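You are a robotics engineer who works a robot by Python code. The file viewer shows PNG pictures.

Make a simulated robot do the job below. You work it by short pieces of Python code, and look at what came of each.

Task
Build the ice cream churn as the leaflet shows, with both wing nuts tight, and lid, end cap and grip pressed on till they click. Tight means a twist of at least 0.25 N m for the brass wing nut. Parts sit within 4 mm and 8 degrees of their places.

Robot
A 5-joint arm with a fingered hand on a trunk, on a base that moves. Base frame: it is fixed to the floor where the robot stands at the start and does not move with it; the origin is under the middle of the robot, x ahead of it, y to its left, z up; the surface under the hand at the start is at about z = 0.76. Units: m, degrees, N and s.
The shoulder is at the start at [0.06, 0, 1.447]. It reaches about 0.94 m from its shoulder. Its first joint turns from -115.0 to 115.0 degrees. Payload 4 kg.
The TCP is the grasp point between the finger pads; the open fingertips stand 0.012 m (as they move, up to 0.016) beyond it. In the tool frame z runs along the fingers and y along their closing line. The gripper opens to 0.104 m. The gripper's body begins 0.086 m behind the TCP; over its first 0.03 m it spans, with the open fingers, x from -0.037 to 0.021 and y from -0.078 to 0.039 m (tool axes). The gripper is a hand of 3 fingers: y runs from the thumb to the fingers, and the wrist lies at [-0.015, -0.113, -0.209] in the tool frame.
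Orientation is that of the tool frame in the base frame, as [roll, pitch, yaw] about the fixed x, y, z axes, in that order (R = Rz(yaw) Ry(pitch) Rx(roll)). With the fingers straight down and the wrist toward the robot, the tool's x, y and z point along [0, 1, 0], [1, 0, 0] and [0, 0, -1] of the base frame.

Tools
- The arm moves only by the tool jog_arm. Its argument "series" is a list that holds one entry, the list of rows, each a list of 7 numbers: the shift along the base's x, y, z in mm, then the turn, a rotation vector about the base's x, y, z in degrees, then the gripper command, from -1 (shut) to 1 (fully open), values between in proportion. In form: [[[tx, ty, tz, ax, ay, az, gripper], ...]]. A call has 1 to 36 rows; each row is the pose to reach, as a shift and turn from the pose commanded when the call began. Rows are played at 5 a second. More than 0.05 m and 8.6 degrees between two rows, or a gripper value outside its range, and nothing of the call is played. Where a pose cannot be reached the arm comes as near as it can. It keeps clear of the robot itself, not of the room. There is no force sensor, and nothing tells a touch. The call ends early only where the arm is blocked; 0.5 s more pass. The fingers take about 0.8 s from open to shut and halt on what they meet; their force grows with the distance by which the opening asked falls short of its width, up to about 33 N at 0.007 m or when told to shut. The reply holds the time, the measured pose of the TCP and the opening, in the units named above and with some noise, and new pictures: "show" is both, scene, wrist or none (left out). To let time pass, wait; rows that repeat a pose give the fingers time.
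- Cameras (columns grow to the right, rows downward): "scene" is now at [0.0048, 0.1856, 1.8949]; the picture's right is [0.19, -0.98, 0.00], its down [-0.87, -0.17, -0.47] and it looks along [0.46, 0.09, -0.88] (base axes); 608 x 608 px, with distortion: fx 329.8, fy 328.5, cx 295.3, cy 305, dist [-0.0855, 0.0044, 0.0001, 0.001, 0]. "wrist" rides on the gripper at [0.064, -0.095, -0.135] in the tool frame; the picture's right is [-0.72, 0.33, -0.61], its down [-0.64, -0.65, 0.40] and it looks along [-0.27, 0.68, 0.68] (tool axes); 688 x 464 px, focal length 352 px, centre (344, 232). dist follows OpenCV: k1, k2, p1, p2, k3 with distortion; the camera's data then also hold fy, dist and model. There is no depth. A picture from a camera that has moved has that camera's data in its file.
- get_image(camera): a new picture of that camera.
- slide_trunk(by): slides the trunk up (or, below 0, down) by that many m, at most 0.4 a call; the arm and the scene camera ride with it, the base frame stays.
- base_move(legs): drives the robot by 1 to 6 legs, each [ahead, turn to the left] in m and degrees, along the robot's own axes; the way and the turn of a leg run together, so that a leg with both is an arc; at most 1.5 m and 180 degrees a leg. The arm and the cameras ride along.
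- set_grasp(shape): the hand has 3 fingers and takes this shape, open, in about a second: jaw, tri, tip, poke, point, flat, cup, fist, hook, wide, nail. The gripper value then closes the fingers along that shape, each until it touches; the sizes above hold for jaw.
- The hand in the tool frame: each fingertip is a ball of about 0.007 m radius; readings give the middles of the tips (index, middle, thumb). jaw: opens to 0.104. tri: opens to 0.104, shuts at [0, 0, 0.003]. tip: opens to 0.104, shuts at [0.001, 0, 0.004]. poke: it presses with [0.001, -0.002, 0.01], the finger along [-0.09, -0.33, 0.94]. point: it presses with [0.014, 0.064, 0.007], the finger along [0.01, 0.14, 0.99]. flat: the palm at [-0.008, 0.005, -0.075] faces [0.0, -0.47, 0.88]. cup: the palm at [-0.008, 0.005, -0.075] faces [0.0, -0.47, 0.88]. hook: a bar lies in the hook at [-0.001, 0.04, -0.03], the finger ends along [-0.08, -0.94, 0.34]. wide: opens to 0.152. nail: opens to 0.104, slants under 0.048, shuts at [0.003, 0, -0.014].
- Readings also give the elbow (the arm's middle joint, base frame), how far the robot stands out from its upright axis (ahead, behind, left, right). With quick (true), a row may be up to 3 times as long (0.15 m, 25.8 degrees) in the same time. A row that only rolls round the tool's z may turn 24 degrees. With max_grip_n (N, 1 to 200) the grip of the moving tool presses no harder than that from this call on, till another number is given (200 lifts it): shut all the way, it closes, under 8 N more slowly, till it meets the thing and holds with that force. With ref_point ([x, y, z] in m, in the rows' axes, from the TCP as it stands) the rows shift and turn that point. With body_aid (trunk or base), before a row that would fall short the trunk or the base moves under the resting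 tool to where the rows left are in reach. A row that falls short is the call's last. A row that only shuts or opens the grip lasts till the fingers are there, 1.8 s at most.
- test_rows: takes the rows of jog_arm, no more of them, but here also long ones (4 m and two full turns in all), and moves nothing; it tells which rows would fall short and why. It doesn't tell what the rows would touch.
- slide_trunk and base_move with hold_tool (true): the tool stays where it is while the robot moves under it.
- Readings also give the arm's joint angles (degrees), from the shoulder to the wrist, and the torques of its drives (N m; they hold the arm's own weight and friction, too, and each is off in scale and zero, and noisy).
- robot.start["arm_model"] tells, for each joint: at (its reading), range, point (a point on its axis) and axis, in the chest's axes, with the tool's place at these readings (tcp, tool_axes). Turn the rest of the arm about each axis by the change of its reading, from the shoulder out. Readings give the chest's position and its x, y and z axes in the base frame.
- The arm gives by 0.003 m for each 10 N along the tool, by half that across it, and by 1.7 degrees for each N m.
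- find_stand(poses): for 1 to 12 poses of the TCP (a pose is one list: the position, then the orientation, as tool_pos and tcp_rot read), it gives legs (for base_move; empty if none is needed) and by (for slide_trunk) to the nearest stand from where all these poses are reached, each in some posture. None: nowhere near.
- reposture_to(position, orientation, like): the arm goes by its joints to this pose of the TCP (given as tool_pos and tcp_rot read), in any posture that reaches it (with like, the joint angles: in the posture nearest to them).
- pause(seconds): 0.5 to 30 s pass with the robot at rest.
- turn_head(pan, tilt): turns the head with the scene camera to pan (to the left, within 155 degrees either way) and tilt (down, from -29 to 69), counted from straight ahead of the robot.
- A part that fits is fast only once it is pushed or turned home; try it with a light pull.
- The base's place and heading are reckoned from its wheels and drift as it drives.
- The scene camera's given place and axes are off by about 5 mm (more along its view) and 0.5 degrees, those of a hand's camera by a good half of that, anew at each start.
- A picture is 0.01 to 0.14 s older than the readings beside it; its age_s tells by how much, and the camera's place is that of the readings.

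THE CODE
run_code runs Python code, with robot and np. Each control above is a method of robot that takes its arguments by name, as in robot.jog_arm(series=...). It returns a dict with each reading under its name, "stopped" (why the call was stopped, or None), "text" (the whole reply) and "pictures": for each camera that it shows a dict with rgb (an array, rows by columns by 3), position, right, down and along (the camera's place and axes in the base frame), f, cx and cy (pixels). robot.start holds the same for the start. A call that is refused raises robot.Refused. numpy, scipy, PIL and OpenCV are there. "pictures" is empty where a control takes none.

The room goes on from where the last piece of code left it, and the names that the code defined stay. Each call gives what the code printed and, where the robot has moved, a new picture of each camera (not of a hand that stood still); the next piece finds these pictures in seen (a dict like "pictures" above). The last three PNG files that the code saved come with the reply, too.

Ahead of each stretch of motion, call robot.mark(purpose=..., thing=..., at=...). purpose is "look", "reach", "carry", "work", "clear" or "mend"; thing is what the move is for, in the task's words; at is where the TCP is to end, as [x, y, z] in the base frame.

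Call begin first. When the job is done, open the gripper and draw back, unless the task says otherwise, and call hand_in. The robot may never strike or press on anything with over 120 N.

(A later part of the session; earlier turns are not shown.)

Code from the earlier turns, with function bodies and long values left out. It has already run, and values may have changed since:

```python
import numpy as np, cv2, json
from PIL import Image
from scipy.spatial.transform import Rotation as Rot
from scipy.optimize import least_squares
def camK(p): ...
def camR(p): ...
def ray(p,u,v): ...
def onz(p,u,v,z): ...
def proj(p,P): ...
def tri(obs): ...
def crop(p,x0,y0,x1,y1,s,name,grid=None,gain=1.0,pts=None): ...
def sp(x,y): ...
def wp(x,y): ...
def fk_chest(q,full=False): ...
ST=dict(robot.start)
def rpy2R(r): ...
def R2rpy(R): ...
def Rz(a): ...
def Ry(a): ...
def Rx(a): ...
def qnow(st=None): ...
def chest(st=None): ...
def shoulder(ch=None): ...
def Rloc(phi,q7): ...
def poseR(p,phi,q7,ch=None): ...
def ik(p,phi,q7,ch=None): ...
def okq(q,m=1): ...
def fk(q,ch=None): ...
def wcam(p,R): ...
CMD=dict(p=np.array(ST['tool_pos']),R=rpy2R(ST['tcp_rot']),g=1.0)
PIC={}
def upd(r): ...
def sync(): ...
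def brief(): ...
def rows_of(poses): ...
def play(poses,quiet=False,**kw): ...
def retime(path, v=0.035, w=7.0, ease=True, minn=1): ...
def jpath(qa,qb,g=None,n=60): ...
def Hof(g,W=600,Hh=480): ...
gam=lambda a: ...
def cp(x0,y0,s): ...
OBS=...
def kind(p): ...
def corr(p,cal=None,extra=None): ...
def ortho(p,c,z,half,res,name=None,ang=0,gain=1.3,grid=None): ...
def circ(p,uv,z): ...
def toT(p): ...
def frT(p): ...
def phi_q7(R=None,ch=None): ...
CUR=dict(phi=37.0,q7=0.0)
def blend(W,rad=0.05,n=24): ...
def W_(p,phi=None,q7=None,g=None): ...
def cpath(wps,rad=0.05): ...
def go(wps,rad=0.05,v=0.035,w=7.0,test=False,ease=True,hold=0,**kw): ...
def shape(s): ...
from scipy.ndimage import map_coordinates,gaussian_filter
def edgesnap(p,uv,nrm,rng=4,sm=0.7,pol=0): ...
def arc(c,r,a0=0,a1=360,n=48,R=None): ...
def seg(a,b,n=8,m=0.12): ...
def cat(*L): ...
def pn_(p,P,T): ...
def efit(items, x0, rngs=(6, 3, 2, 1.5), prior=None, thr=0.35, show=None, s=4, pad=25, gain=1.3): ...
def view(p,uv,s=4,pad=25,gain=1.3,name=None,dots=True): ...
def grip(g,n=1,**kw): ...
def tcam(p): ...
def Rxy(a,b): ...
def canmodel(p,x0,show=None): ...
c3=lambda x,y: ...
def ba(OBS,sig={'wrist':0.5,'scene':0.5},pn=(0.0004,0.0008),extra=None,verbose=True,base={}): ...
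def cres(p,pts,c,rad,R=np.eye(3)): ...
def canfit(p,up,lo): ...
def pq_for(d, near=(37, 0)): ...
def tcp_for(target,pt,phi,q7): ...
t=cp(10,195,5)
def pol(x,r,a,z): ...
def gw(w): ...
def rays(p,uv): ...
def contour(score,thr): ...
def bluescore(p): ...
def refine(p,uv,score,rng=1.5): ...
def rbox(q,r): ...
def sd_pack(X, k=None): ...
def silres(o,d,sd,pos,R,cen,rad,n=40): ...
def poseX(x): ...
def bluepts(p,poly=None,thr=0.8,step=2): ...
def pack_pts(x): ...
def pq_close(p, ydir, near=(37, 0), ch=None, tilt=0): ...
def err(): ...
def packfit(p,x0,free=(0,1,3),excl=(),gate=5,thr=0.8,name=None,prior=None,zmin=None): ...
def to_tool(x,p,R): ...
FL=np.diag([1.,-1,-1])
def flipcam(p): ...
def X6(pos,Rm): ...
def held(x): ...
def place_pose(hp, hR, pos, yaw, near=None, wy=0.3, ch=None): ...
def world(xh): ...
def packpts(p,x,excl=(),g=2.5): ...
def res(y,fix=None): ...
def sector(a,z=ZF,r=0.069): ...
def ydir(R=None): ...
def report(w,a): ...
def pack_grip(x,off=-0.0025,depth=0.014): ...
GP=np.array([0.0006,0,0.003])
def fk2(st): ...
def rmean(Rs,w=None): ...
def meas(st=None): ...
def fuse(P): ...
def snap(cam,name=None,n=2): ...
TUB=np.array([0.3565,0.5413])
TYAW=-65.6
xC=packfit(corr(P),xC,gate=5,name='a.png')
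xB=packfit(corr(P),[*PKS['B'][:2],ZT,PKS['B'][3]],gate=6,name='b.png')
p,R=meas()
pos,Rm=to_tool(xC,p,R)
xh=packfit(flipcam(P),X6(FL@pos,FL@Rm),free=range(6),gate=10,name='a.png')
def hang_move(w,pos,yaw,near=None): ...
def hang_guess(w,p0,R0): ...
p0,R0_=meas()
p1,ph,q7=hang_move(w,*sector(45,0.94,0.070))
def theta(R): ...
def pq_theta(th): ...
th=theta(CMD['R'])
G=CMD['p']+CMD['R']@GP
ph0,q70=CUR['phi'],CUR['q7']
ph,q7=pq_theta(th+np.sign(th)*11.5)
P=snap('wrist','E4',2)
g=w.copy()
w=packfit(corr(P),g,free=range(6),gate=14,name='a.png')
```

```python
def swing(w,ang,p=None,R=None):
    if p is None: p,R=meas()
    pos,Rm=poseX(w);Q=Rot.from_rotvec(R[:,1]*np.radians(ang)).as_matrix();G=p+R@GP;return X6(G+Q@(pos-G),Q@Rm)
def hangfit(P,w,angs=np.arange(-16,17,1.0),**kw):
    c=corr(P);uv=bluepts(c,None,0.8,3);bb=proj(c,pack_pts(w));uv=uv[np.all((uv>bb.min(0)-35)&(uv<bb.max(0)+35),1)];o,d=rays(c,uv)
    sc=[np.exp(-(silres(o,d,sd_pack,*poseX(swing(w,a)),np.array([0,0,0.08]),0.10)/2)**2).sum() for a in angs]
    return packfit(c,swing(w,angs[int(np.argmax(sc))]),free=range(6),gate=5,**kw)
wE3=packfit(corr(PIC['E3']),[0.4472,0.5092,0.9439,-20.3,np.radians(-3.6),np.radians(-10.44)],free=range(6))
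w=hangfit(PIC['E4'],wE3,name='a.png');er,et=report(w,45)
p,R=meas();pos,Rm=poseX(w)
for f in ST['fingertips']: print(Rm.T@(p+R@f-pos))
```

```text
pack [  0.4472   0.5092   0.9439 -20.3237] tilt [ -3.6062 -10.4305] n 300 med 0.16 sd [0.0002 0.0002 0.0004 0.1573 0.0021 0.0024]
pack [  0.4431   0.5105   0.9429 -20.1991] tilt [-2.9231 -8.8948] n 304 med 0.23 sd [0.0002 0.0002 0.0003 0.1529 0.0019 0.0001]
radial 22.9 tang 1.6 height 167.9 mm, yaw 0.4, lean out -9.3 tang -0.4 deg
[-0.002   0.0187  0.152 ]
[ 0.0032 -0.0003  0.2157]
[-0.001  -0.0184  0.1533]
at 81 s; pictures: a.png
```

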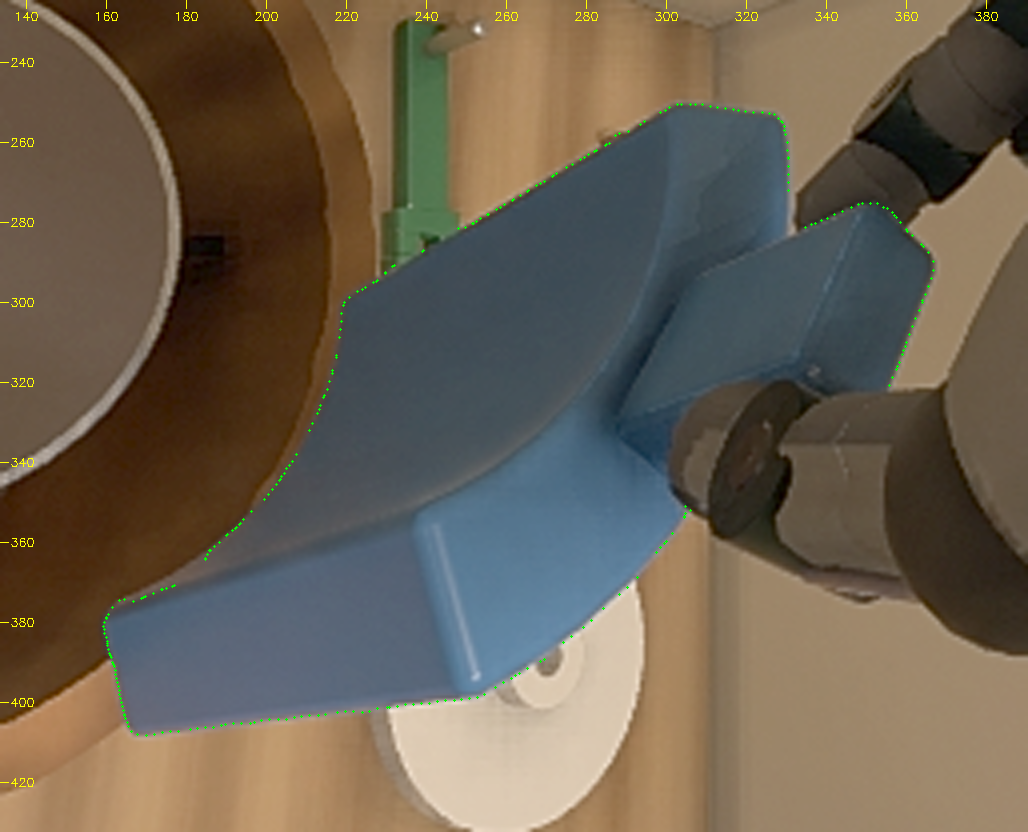

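```python
p0=CMD['p'].copy();p,R=meas();G0=p+R@GP;tab=np.array([*sector(45)[0][:2],G0[2]]);d0=tab-0.0015*er-G0;print('grip off',d0)
base=p0+d0*[1,1,0]-0.0*et
go([base-0.019*er+[0,0,-0.008],base-0.017*er+[0,0,-0.05],base+[0,0,-0.085],base+0.002*er+[0,0,-0.152]],rad=0.012,v=0.011,hold=1)
P=snap('wrist','E5',2)
g=swing(w,0);g[:3]=sector(45,0.79,0.076)[0];g[4:]=w[4:]*0.25
w=hangfit(P,g,angs=np.arange(-5,5,1.),name='a.png');report(w,45)
crop(P,120,160,420,464,4,'b.png',grid=20,gain=2,pts=proj(corr(P),np.vstack([pack_pts(w),arc([*TUB,0.9245],0.05)[0],arc([*TUB,0.9095],0.0935)[0]])));
```

```text
grip off [ 0.0025 -0.0027  0.    ]
t 85.0 tcp [0.4214 0.5166 0.945 ] err mm [-1.2  0.4 -0.3] rot [-0.1 -0.2  0.3] w 0.0228 q [-54.7  80.7  76.4 -15.8 -19.5] phi 38.7 tq [  0.73 -22.31  -4.01  -1.15  -0.01] ch [-0.0002, 0.0002, 1.447] stop None
pack [  0.4419   0.5157   0.788  -18.9074] tilt [-0.1431 -7.0739] n 127 med 0.39 sd [0.0007 0.0007 0.0006 0.3687 0.005  0.006 ]
radial 19.9 tang 6.1 height 13.0 mm, yaw 1.7, lean out -6.7 tang -2.3 deg
at 85 s; pictures: scene, wrist, a.png, b.png
```

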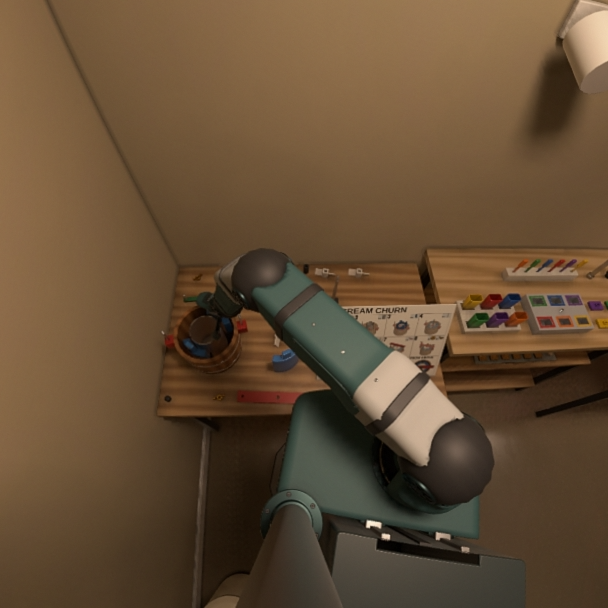

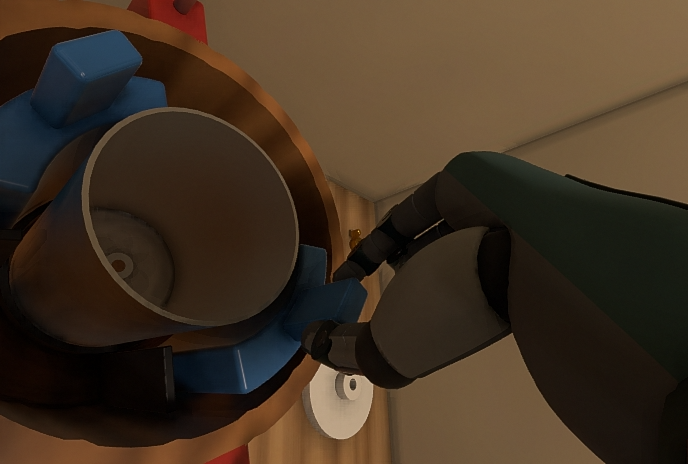

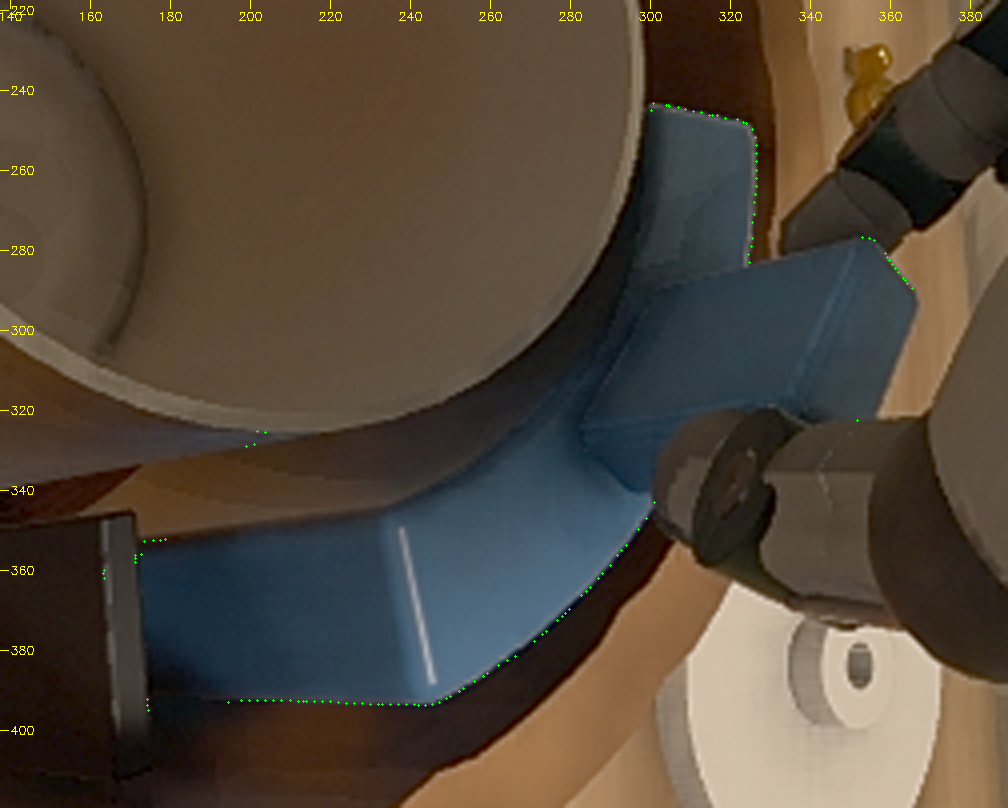

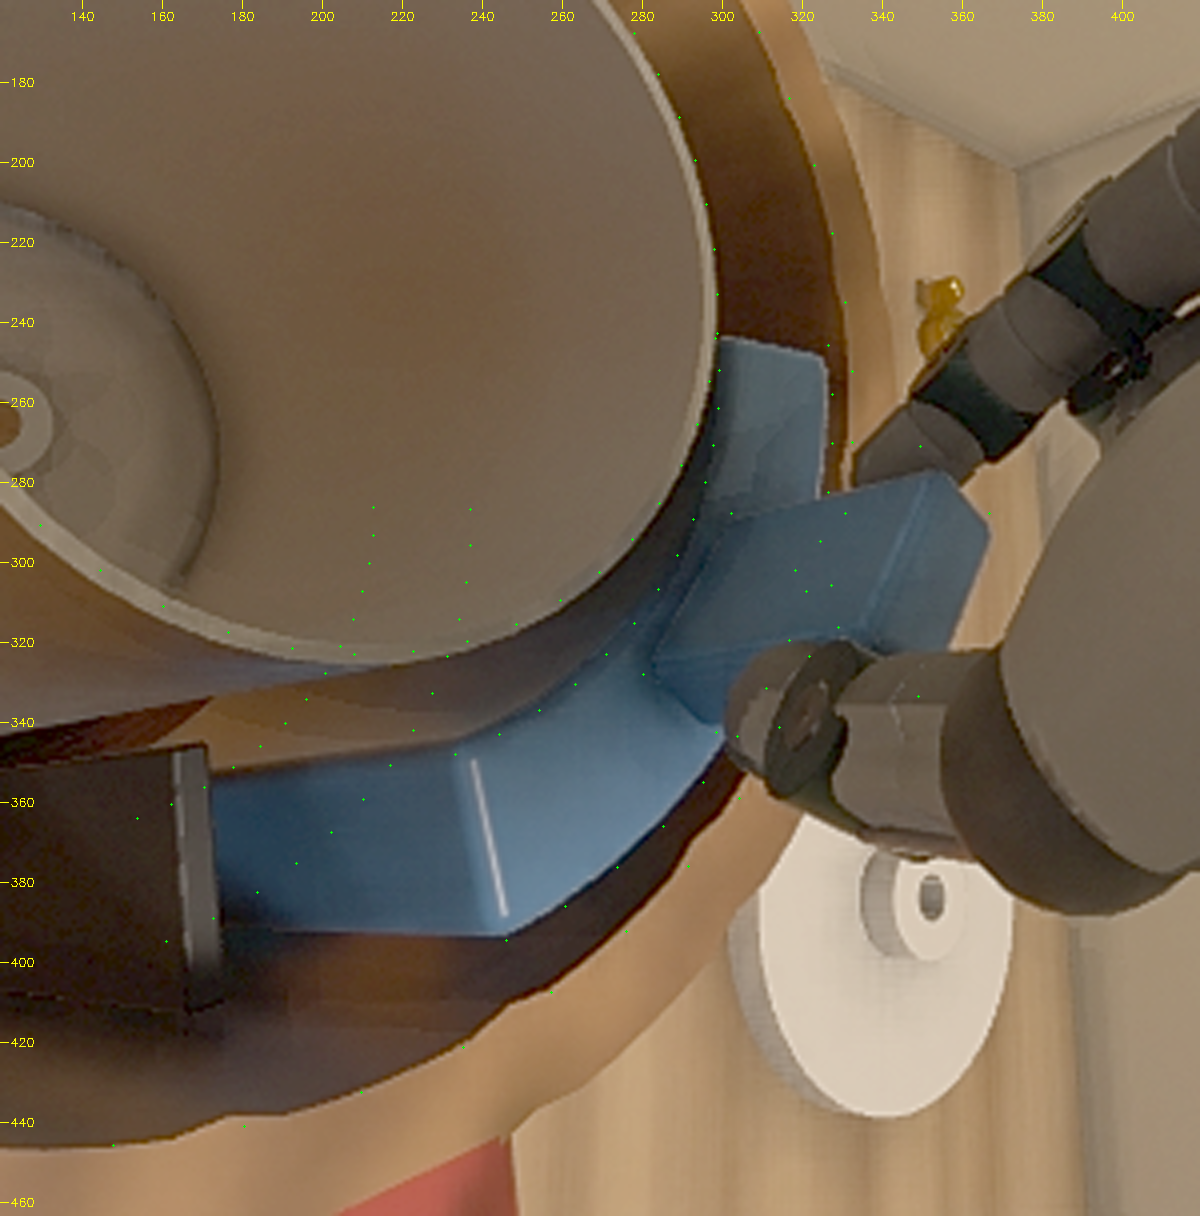

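```python
def tips_in(w,st=None):
    st=st or ST;p,R=meas(st);pos,Rm=poseX(w);return np.array([Rm.T@(p+R@np.array(f)-pos) for f in st['fingertips']])[[0,2]]
def from_tips(T,ang=0):
    # pose of a part whose points T lie at the index and thumb tips, upright but for a swing about the pinch
    p,R=meas();F=np.array([p+R@np.array(f) for f in ST['fingertips']])[[0,2]]
    Rm=Rot.align_vectors([F[0]-F[1],[0,0,1]],[T[0]-T[1],[0,0,1]],[1e4,0.01])[0].as_matrix()
    return swing(X6(F.mean(0)-Rm@T.mean(0),Rm),ang)
def pinchfit(P,T,angs=np.arange(-14,15,1.0),sig=0.0003,**kw):
    c=corr(P);uv=bluepts(c,None,0.8,3);bb=proj(c,pack_pts(from_tips(T)));uv=uv[np.all((uv>bb.min(0)-35)&(uv<bb.max(0)+35),1)];o,d=rays(c,uv)
    sc=[np.exp(-(silres(o,d,sd_pack,*poseX(from_tips(T,a)),np.array([0,0,0.08]),0.10)/1.5)**2).sum() for a in angs]
    return packfit(c,from_tips(T,angs[int(np.argmax(sc))]),free=range(6),gate=4,prior=lambda x:((tips_in(x)-T)/sig).ravel()*3,**kw)
wE4=packfit(corr(PIC['E4']),[0.4431,0.5105,0.9429,-20.2,np.radians(-2.92),np.radians(-8.89)],free=range(6));TT=tips_in(wE4,PIC['E4']['st']);print(TT)
w=pinchfit(PIC['E5'],TT,name='a.png');report(w,45);print(tips_in(w))
crop(PIC['E5'],120,160,420,464,4,'b.png',grid=20,gain=2,pts=proj(corr(PIC['E5']),pack_pts(w)));
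```

```text
pack [  0.4431   0.5105   0.9429 -20.1991] tilt [-2.9231 -8.8948] n 304 med 0.23 sd [0.0002 0.0002 0.0003 0.1529 0.0019 0.0001]
[[-0.002   0.0187  0.152 ]
 [-0.001  -0.0184  0.1533]]
pack [  0.4319   0.5161   0.7886 -19.779 ] tilt [ 0.5244 -3.1482] n 164 med 0.18 sd [0.0002 0.0004 0.0002 0.2315 0.0027 0.001 ]
radial 10.5 tang 3.0 height 13.6 mm, yaw 0.8, lean out -2.8 tang -1.6 deg
[[-0.0013  0.0186  0.1525]
 [-0.001  -0.0184  0.1547]]
at 85 s; pictures: a.png, b.png
```

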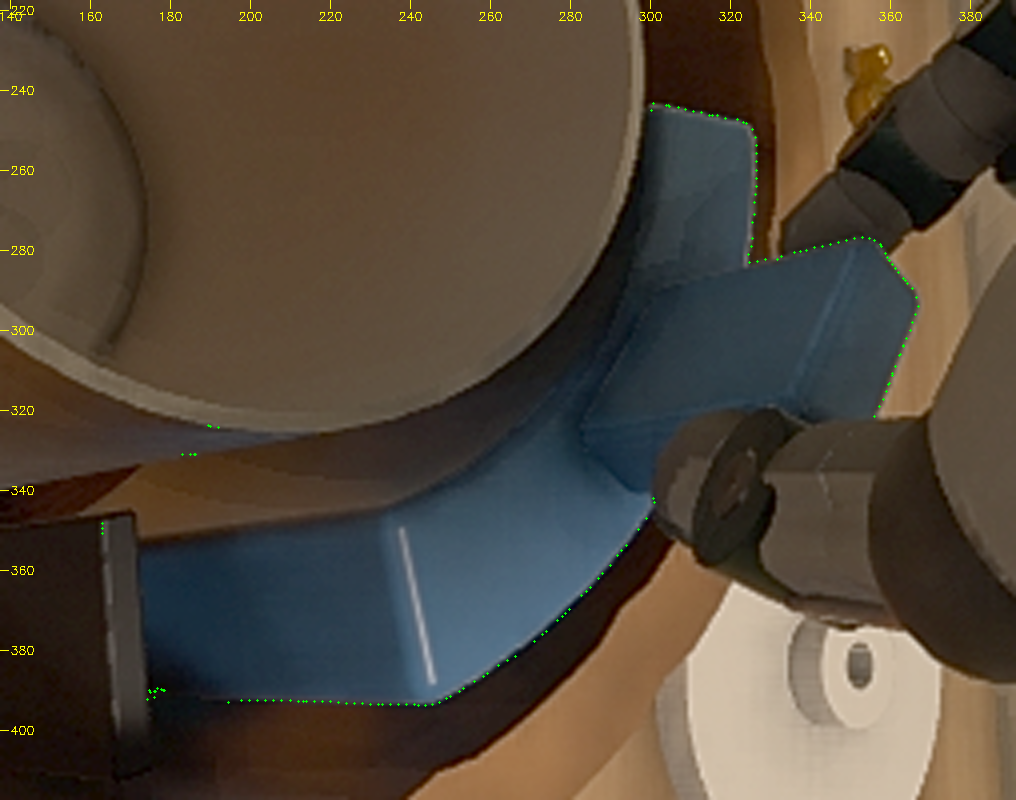

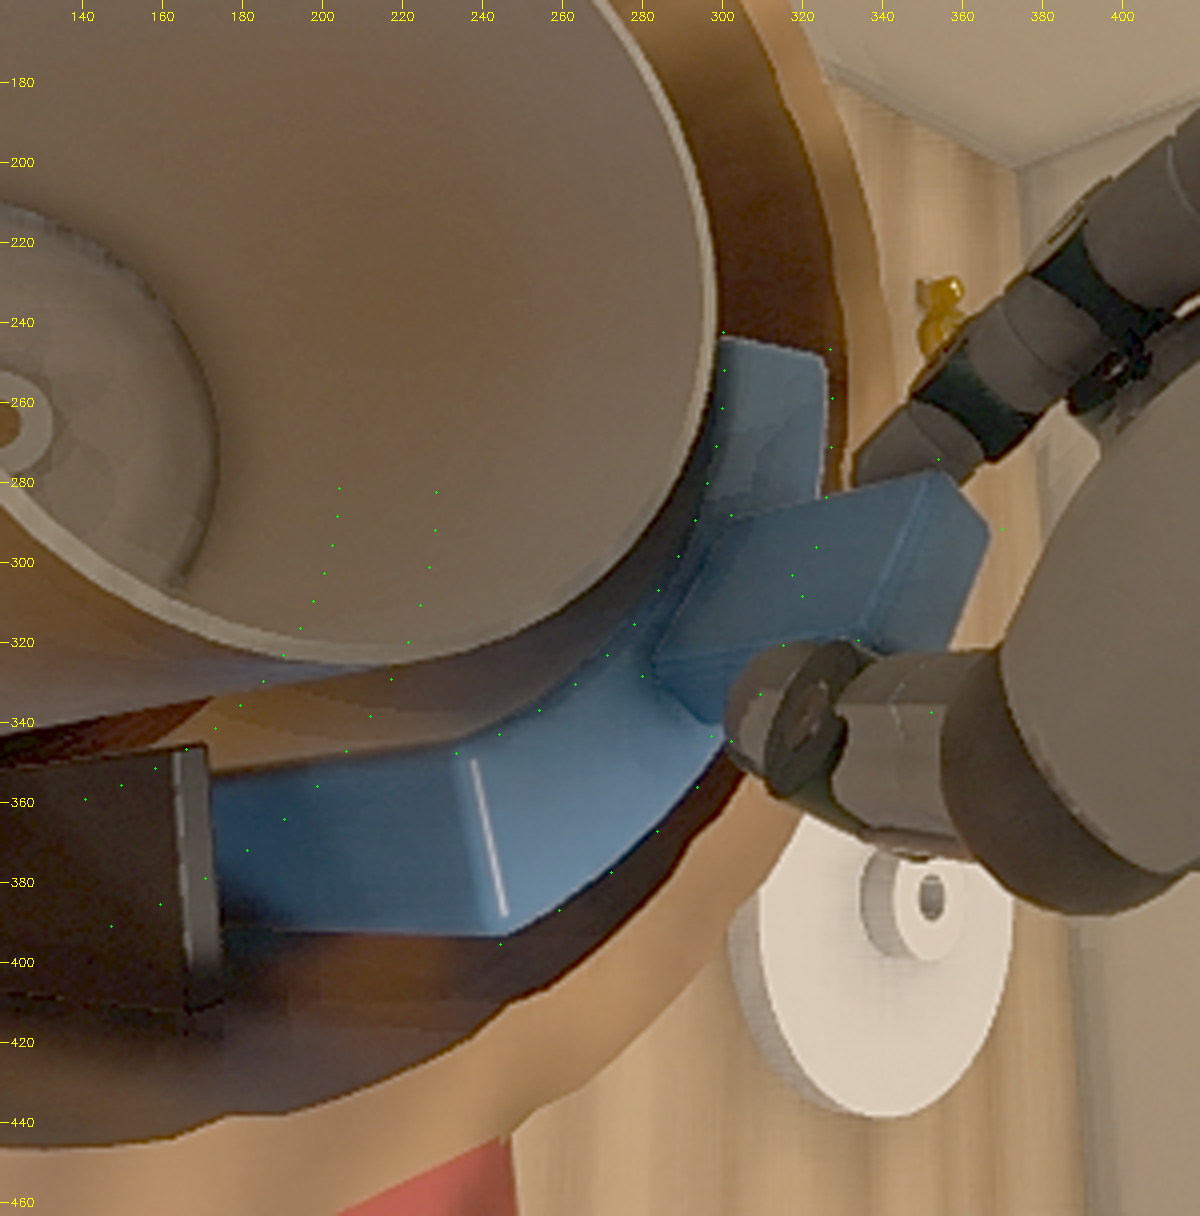

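```python
p0=CMD['p'].copy()
go([p0+0.007*er+[0,0,-0.003]],v=0.002,ease=False,hold=2,max_grip_n=3.5);print(ST['fingertips'])
go([p0-0.005*er+[0,0,-0.007]],v=0.003,ease=False,hold=2,max_grip_n=6);print(ST['fingertips'])
P=snap('wrist','E6',2)
w=pinchfit(P,TT,name='a.png');report(w,45);print(tips_in(w))
```

```text
t 86.5 tcp [0.4289 0.5143 0.942 ] err mm [-0.3  0.5 -0.3] rot [-0.1 -0.3  0.3] w 0.0224 q [-54.1  81.4  75.4 -15.4 -19.6] phi 38.6 tq [  0.36 -22.58  -3.57  -1.02   0.03] ch [0.0, 0.0001, 1.447] stop None
[[-0.0003, 0.0188, 0.0034], [-0.0082, -0.003, -0.0561], [-0.0004, -0.0202, 0.0028]]
t 88.0 tcp [0.4174 0.5186 0.9386] err mm [-0.5  0.6  0.3] rot [ 0.1 -0.  -0.1] w 0.0231 q [-55.1  81.8  75.5 -16.  -19.2] phi 38.7 tq [  0.03 -22.26  -4.09  -0.94   0.  ] ch [-0.0001, 0.0002, 1.447] stop None
[[0.0014, 0.019, 0.004], [-0.0076, -0.0017, -0.0582], [-0.0004, -0.0202, 0.0028]]
pack [  0.4286   0.516    0.781  -18.4735] tilt [-0.1    -3.5574] n 188 med 0.13 sd [0.0005 0.0002 0.0002 0.1829 0.0015 0.0035]
radial 7.4 tang 1.6 height 6.0 mm, yaw 2.1, lean out -3.4 tang -1.2 deg
[[-0.0024  0.0208  0.1536]
 [-0.0016 -0.0184  0.1557]]
at 88 s; pictures: scene, wrist, a.png
```

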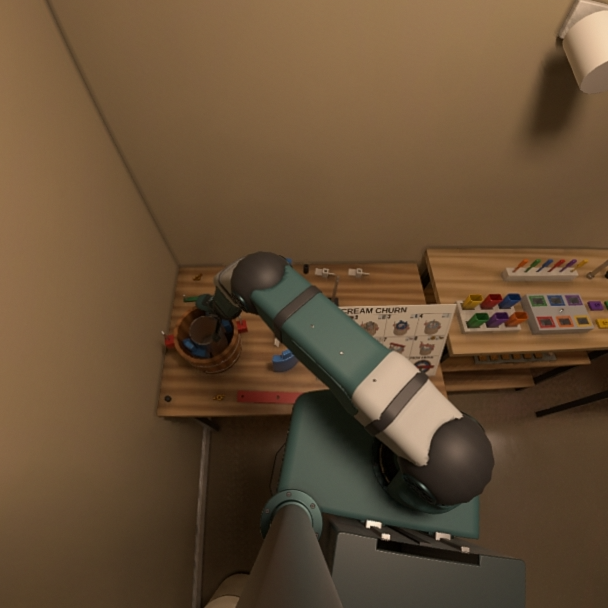

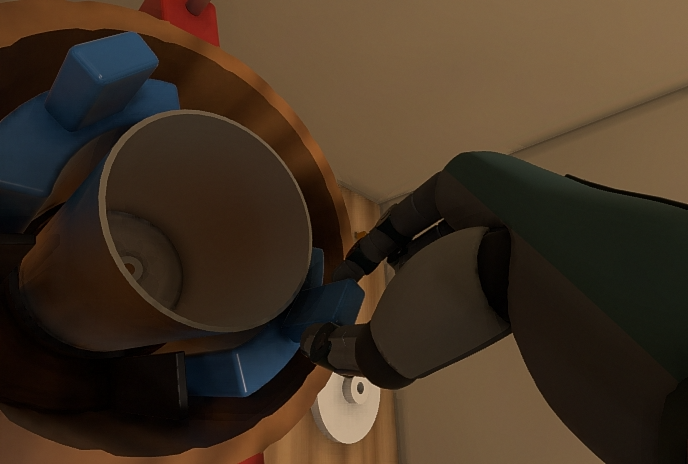

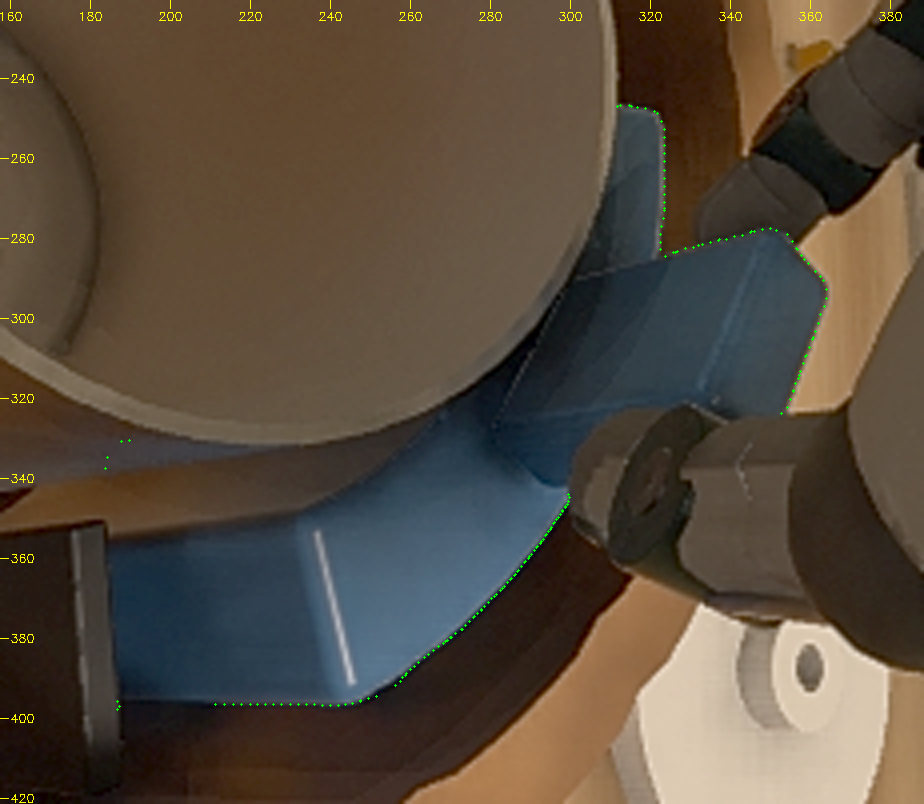

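```python
def canrim(P,show=None,z=0.9245,occ=None):
    c=corr(P)
    return efit([(c,lambda x:arc([x[0],x[1],z],0.0483,n=90),-1)] if False else [(c,lambda x:arc([x[0],x[1],z],0.048,n=90))],TUB,rngs=(3,2,1.5),show=show,thr=0.8)
def ridgefit(P,x0,rad=0.049,z=0.9245,free_z=False,show=None):
    # the bright rim of the can as a ridge
    c=corr(P);im=gaussian_filter(c['rgb'].astype(float).sum(2),0.8);x=np.array([*x0[:2],z])
    for rg in(6,3):
        uv,n=pn_(c,*arc(x,rad,n=120));t=np.arange(-rg,rg+.1,.25);U=uv[:,None]+t[None,:,None]*n[:,None]
        hw=np.linalg.norm(proj(c,arc(x,rad+0.001,n=120)[0])-uv,axis=1)[:,None,None]
        V=lambda o:map_coordinates(im,[(U+o*n[:,None])[...,1],(U+o*n[:,None])[...,0]],order=1,mode='nearest')
        M=np.minimum(V(-hw*.4)-V(-hw-1.2),V(hw*.4)-V(hw+1.2));i=M.argmax(1);k=np.arange(120);e=U[k,i]
        ok=(M[k,i]>18)&(uv[:,0]>4)&(uv[:,0]<684)&(uv[:,1]>4)&(uv[:,1]<460)
        f=lambda y:((proj(c,arc([y[0],y[1],y[2] if free_z else z],rad,n=120)[0])-e)*n).sum(1)[ok]
        s=least_squares(f,x if free_z else x[:2],loss='cauchy',f_scale=0.5,x_scale=1e-3);x=np.array([*s.x[:2],s.x[2] if free_z else z])
    print('can rim',x,'n',ok.sum(),'med %.2f'%np.median(np.abs(s.fun)))
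    if show: view(c,e[ok],3,name=show)
    return x
for n in('D8','D11','E3','E4','E5','E6'): ridgefit(PIC[n],TUB,free_z=True)
for n in('E5','E6'): xd=packfit(corr(PIC[n]),[*sector(225)[0],157],gate=5);report(xd,225)
```

```text
can rim [0.3571 0.5407 0.924 ] n 77 med 0.16
can rim [0.357  0.5405 0.9248] n 66 med 0.16
can rim [0.3572 0.5409 0.9245] n 120 med 0.04
can rim [0.3571 0.5403 0.9242] n 120 med 0.07
can rim [0.3566 0.5405 0.9243] n 99 med 0.17
can rim [0.3566 0.5401 0.9249] n 96 med 0.05
pack [  0.2933   0.565    0.775  158.0926] tilt [0. 0.] n 144 med 0.14 sd [0.0001 0.0001 0.4483]
radial -1.5 tang 0.1 height 0.0 mm, yaw -1.3, lean out 0.0 tang 0.0 deg
pack [  0.2935   0.566    0.775  153.4995] tilt [0. 0.] n 178 med 0.36 sd [0.0001 0.0002 0.4395]
radial -1.3 tang -0.9 height 0.0 mm, yaw -5.9, lean out 0.0 tang 0.0 deg
at 88 s; pictures: none, as the robot has not moved
```

```python
p0=CMD['p'].copy()
go([p0-0.0052*er-0.0005*et,p0-0.0052*er-0.0005*et+[0,0,-0.0065]],rad=0.001,v=0.0025,ease=False,hold=1)
robot.mark(purpose='clear',thing='ice pack',at=[0.417,0.518,0.98])
grip(gw(0.048),quiet=True)
go([CMD['p']+0.004*er+[0,0,0.05]],v=0.025)
P=snap('wrist','E7',3)
xw=packfit(corr(P),[*sector(45)[0],TYAW+45],free=(0,1,3),gate=7,name='a.png');report(xw,45)
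xd=packfit(corr(P),[*sector(225)[0],157],gate=5,name='c.png');report(xd,225)
crop(P,0,60,400,464,3,'b.png',grid=20,gain=2,pts=proj(corr(P),np.vstack([pack_pts([*sector(45)[0],TYAW+45]),pack_pts([*sector(225)[0],TYAW+225])])));
```

```text
t 89.4 tcp [0.4124 0.5201 0.9317] err mm [-0.5  0.8 -0.1] rot [ 0.1  0.  -0. ] w 0.0232 q [-55.6  82.7  74.9 -16.3 -19.2] phi 38.7 tq [ -0.25 -21.53  -3.53  -1.02   0.04] ch [-0.0002, -0.0001, 1.4471] stop None
t 92.2 tcp [0.4147 0.5181 0.9824] err mm [-1.9  0.1  0.6] rot [ 0.  -0.1  0.2] w 0.0461 q [-55.3  74.6  82.2 -15.5 -19.4] phi 38.7 tq [  0.38 -20.34  -3.07  -0.62   0.  ] ch [-0.0002, 0.0, 1.447] stop None
pack [  0.4186   0.5157   0.775  -19.8757] tilt [0. 0.] n 123 med 0.26 sd [0.0002 0.0002 0.3099]
radial -1.9 tang -2.1 height 0.0 mm, yaw 0.7, lean out 0.0 tang 0.0 deg
pack [  0.2941   0.566    0.775  154.7313] tilt [0. 0.] n 166 med 0.36 sd [0.0001 0.0003 0.3076]
radial -1.9 tang -1.2 height 0.0 mm, yaw -4.7, lean out 0.0 tang 0.0 deg
at 92 s; pictures: scene, wrist, a.png, c.png, b.png
```

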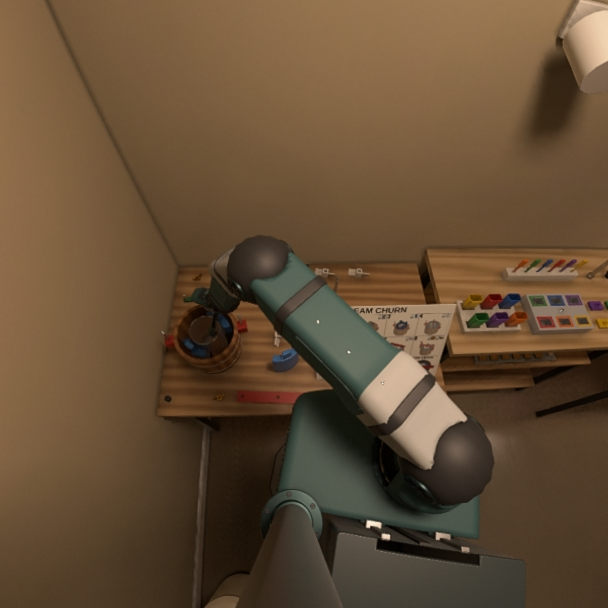

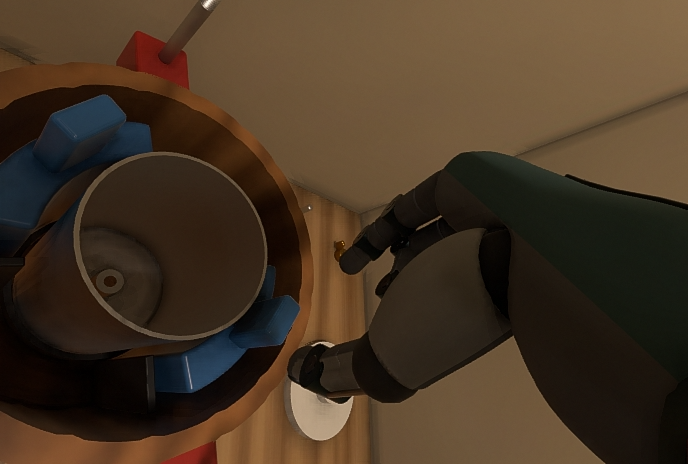

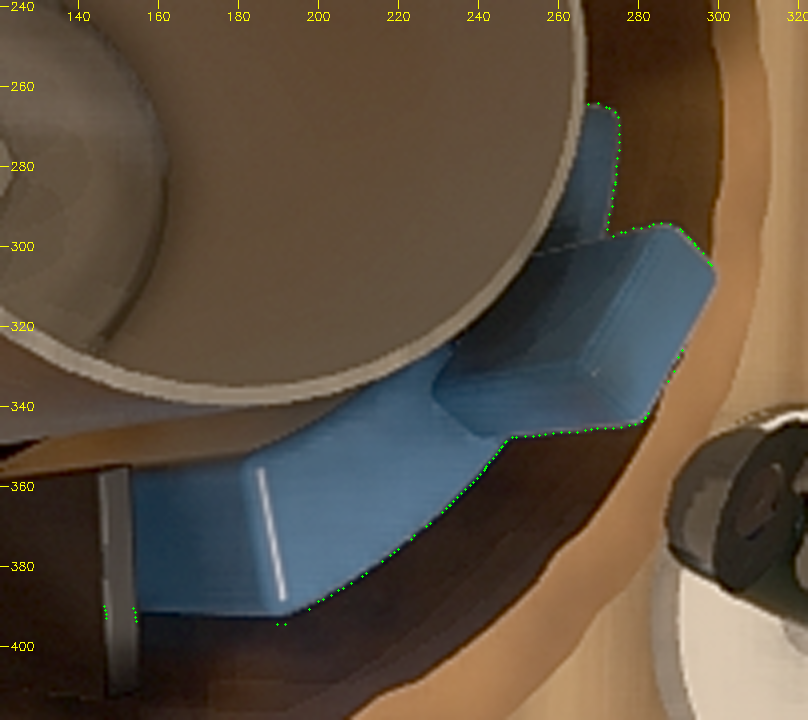

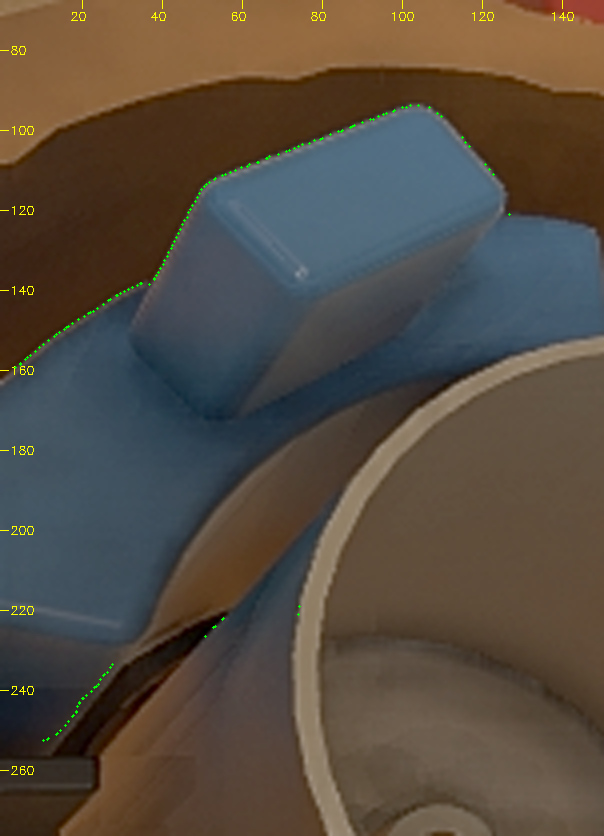

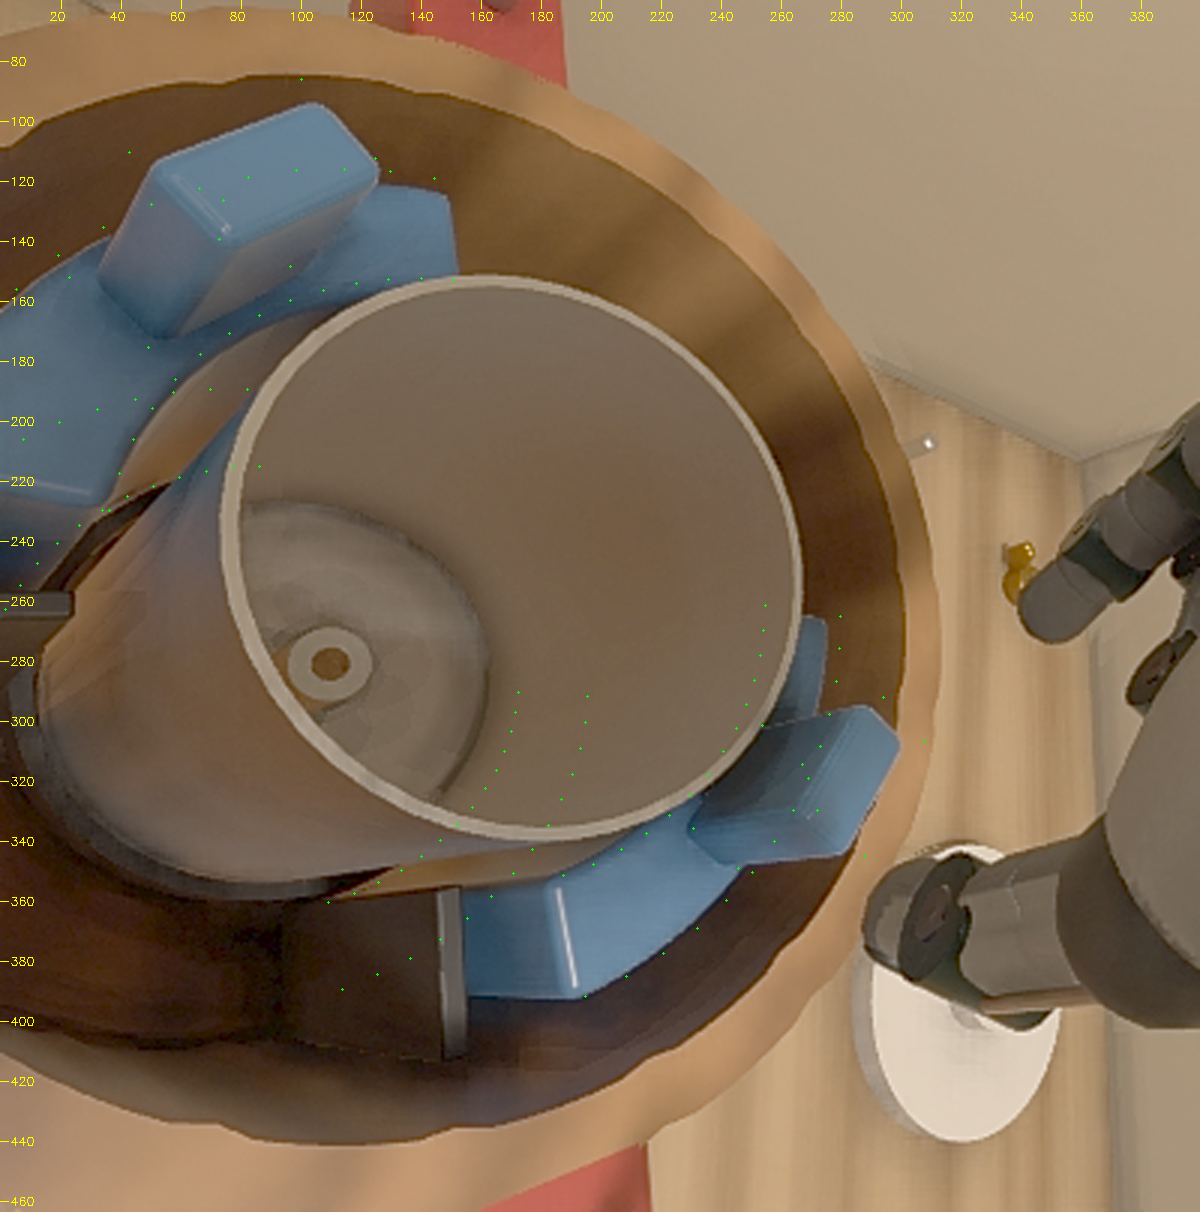

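```python
items=[]
for n,a0,a1 in[('C4',60,230),('C5',20,220),('C6',20,220),('D4',150,240),('D11',100,230),('E3',20,160),('E3',-110,-50),('E4',20,160),('E4',-110,-50),('E5',20,110),('E7',20,160),('E7',-130,-10),('E6',-120,-20)]:
    items.append((corr(PIC[n]),lambda x,a0=a0,a1=a1:arc([x[0],x[1],x[2]],x[3],a0,a1,60)))
xr=efit(items,[*TUB,0.9095,0.0935],rngs=(3,2,2))
xg=efit([(corr(PIC['C4']),lambda x:arc([x[0],x[1],x[2]],x[3],90,300,60)),(corr(PIC['C5']),lambda x:arc([x[0],x[1],x[2]],x[3],170,290,40))],[*TUB,0.785,0.0515],rngs=(2.5,2,1.5),thr=0.15,prior=lambda x:[(x[2]-0.787)/0.003],show='a.png',gain=2.2)
u3=cp(60,160,4);u7=cp(0,60,3)
DV={'0in':[('E3',*u3(108,818)),('E5',*cp(120,160,4)(190,746)),('E7',*u7(449,888)),('C4',*t(978,1302))],'0out':[('E3',*u3(109,990)),('E7',*u7(455,1058))],'270in':OBS['div270']+[('E7',*u7(72,602)),('D11',*cp(160,200,4)(298,874))],'180in':[('C4',*t(719,699)),('C5',*u3(640,447)),('C6',*cp(60,130,4)(690,498))],'180out':[('C4',*t(662,550)),('C5',*u3(552,287)),('C6',*cp(60,130,4)(596,335))],'90out':[('E3',*u3(528,508))]}
for k,o in DV.items():
    if len(o)>1: X,e=tri([(corr(PIC[n]),u,v) for n,u,v in o]);print(k,X,np.round(np.abs(e).max(),1))
def res(x):
    return np.concatenate([proj(corr(PIC[n]),pol(x,x[3] if 'in' in k else x[4],float(k.rstrip('inout')),x[5]))[0]-[u,v] for k,o in DV.items() for n,u,v in o])
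s=least_squares(res,[*TUB,TYAW,0.058,0.088,0.87],loss='soft_l1',x_scale='jac');print(s.x,np.round(s.fun,1))
```

```text
fit [0.3559 0.5407 0.9106 0.0929] sd [0.0001 0.0001 0.0001 0.0001] med px 0.42 n 681
fit [0.3561 0.541  0.7877 0.0509] sd [0.0004 0.0002 0.0013 0.0003] med px 0.22 n 92
0in [0.3786 0.4891 0.8724] 1.8
0out [0.3928 0.4614 0.8683] 0.7
270in [0.3047 0.5176 0.8691] 0.8
180in [0.3314 0.5923 0.8715] 1.0
180out [0.3199 0.621  0.8694] 0.6
[  0.3561   0.5412 -65.496    0.0567   0.0878   0.8694] [-0.3  1.1  1.4  0.5  0.1 -0.5 -0.8 -1.5 -0.2  0.7  0.4 -0.5 -0.1 -0.  -0.4 -0.4 -1.2  0.3 -1.   0.2 -0.1  0.   0.7 -0.  -0.1  0.1  0.2 -0.6  0.7  0.1  0.6
 -0.2  0.7  2.1 -0.7 -0.3  0.3 -0.2 -0.2  0.3 -0.5 -0.4]
at 92 s; pictures: a.png
```

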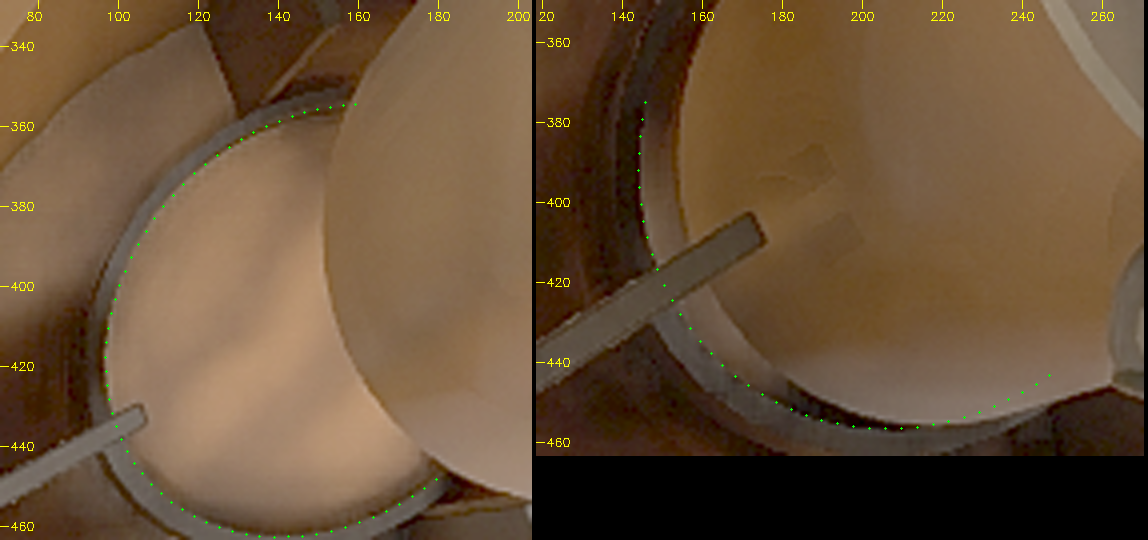

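```python
TUB=np.array([0.356,0.541]);TYAW=-65.5
def multipack(names,x0,free=(0,1,3),gates=(6,4,2)):
    x0=np.r_[x0,0,0][:6].astype(float);free=list(free);RS=[]
    for n in names:
        c=corr(PIC[n]);uv=bluepts(c,None,0.8,2);bb=proj(c,pack_pts(x0));uv=uv[np.all((uv>np.maximum(bb.min(0)-15,3))&(uv<np.minimum(bb.max(0)+15,[684,460])),1)];RS.append(rays(c,uv))
    def full(y): x=x0.copy();x[free]=y;return x
    f=lambda y,o,d:silres(o,d,sd_pack,*poseX(full(y)),np.array([0,0,0.08]),0.10)
    y=x0[free]
    for g in gates:
        K=[(o,d[np.abs(f(y,o,d))<g]) for o,d in RS]
        s=least_squares(lambda y:np.concatenate([f(y,o,d) for o,d in K]),y,loss='cauchy',f_scale=0.8,x_scale=np.array([1e-3,1e-3,1e-3,1,0.01,0.01])[free],max_nfev=20);y=s.x
    print(full(y),[len(d) for o,d in K],'med %.2f'%np.median(np.abs(s.fun)));return full(y)
for y0 in(155,160):
    xd=multipack(['D11','E3','E4','E5','E6','E7'],[*sector(225)[0],y0]);report(xd,225)
xd=multipack(['D11','E3','E4','E5','E6','E7'],xd,free=(0,1,2,3));report(xd,225)
Image.fromarray(np.hstack([ortho(corr(PIC[n]),TUB,0.9005,0.11,0.0003,ang=TYAW+90,gain=2,grid=0.02) for n in('E3','E7')])).save('a.png')
```

```text
[  0.2933   0.5663   0.775  156.3521   0.       0.    ] [105, 77, 79, 170, 193, 185] med 0.61
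radial -1.4 tang -1.7 height 0.0 mm, yaw -3.1, lean out 0.0 tang 0.0 deg
[  0.2933   0.5663   0.775  156.3514   0.       0.    ] [105, 77, 79, 170, 193, 185] med 0.61
radial -1.4 tang -1.7 height 0.0 mm, yaw -3.1, lean out 0.0 tang 0.0 deg
[  0.2932   0.5665   0.774  156.414    0.       0.    ] [113, 77, 79, 174, 196, 186] med 0.51
radial -1.3 tang -1.9 height -1.0 mm, yaw -3.1, lean out 0.0 tang 0.0 deg
at 92 s; pictures: a.png
```

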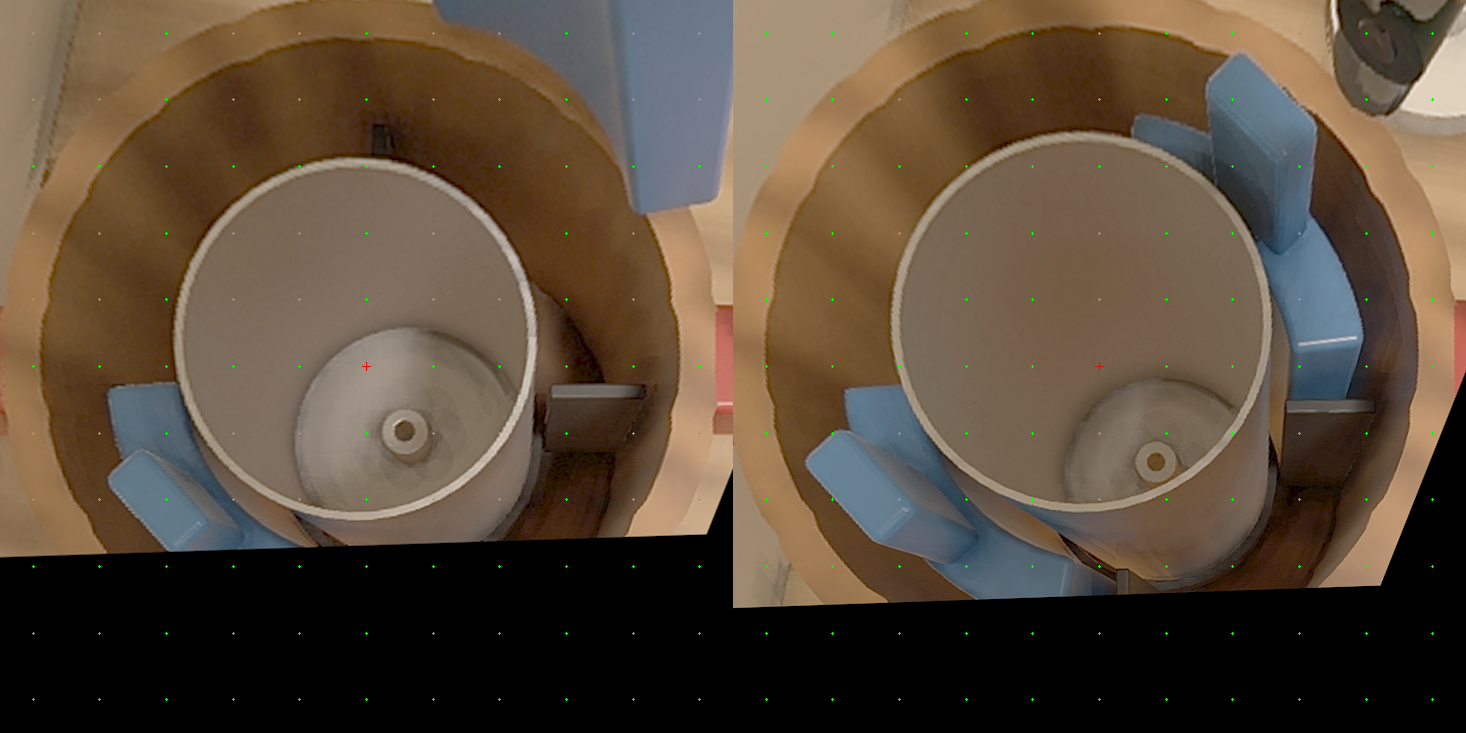

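```python
G=pack_grip(xB,0,0.011);ph,q7=pq_close(G,xB[3]-180);p1=tcp_for(G,GP+[0,-0.0008,0],ph,q7);print(ph,q7,p1)
robot.mark(purpose='reach',thing='ice pack',at=p1.tolist())
go([np.array([0.44,0.51,1.02]),W_(p1+[-0.015,0.01,0.09],ph,q7,gw(0.036)),W_(p1+[0,0,0.03])],rad=[0.04,0.05],hold=1)
P=snap('wrist','F1',2)
xB=packfit(corr(P),xB,gate=6,name='a.png')
xB6=packfit(corr(P),xB,free=(0,1,2,3),gate=3)
```

```text
41.726781177469626 -32.34926674809619 [0.667  0.3526 0.919 ]
t 95.3 tcp [0.6662 0.352  0.9505] err mm [-0.9 -0.6  1.5] rot [-0.1  0.1 -0. ] w 0.0355 q [-30.6  87.9  57.4  -6.9 -32.4] phi 41.6 tq [  0.11 -22.53  -4.    -0.82   0.  ] ch [-0.0002, -0.0001, 1.447] stop None
pack [  0.6664   0.3516   0.761  235.1461] tilt [0. 0.] n 289 med 0.28 sd [0.0001 0.0001 0.1474]
pack [  0.6674   0.3518   0.7583 234.7792] tilt [0. 0.] n 326 med 0.29 sd [0.0002 0.0001 0.0003 0.1564]
at 95 s; pictures: scene, wrist, a.png
```

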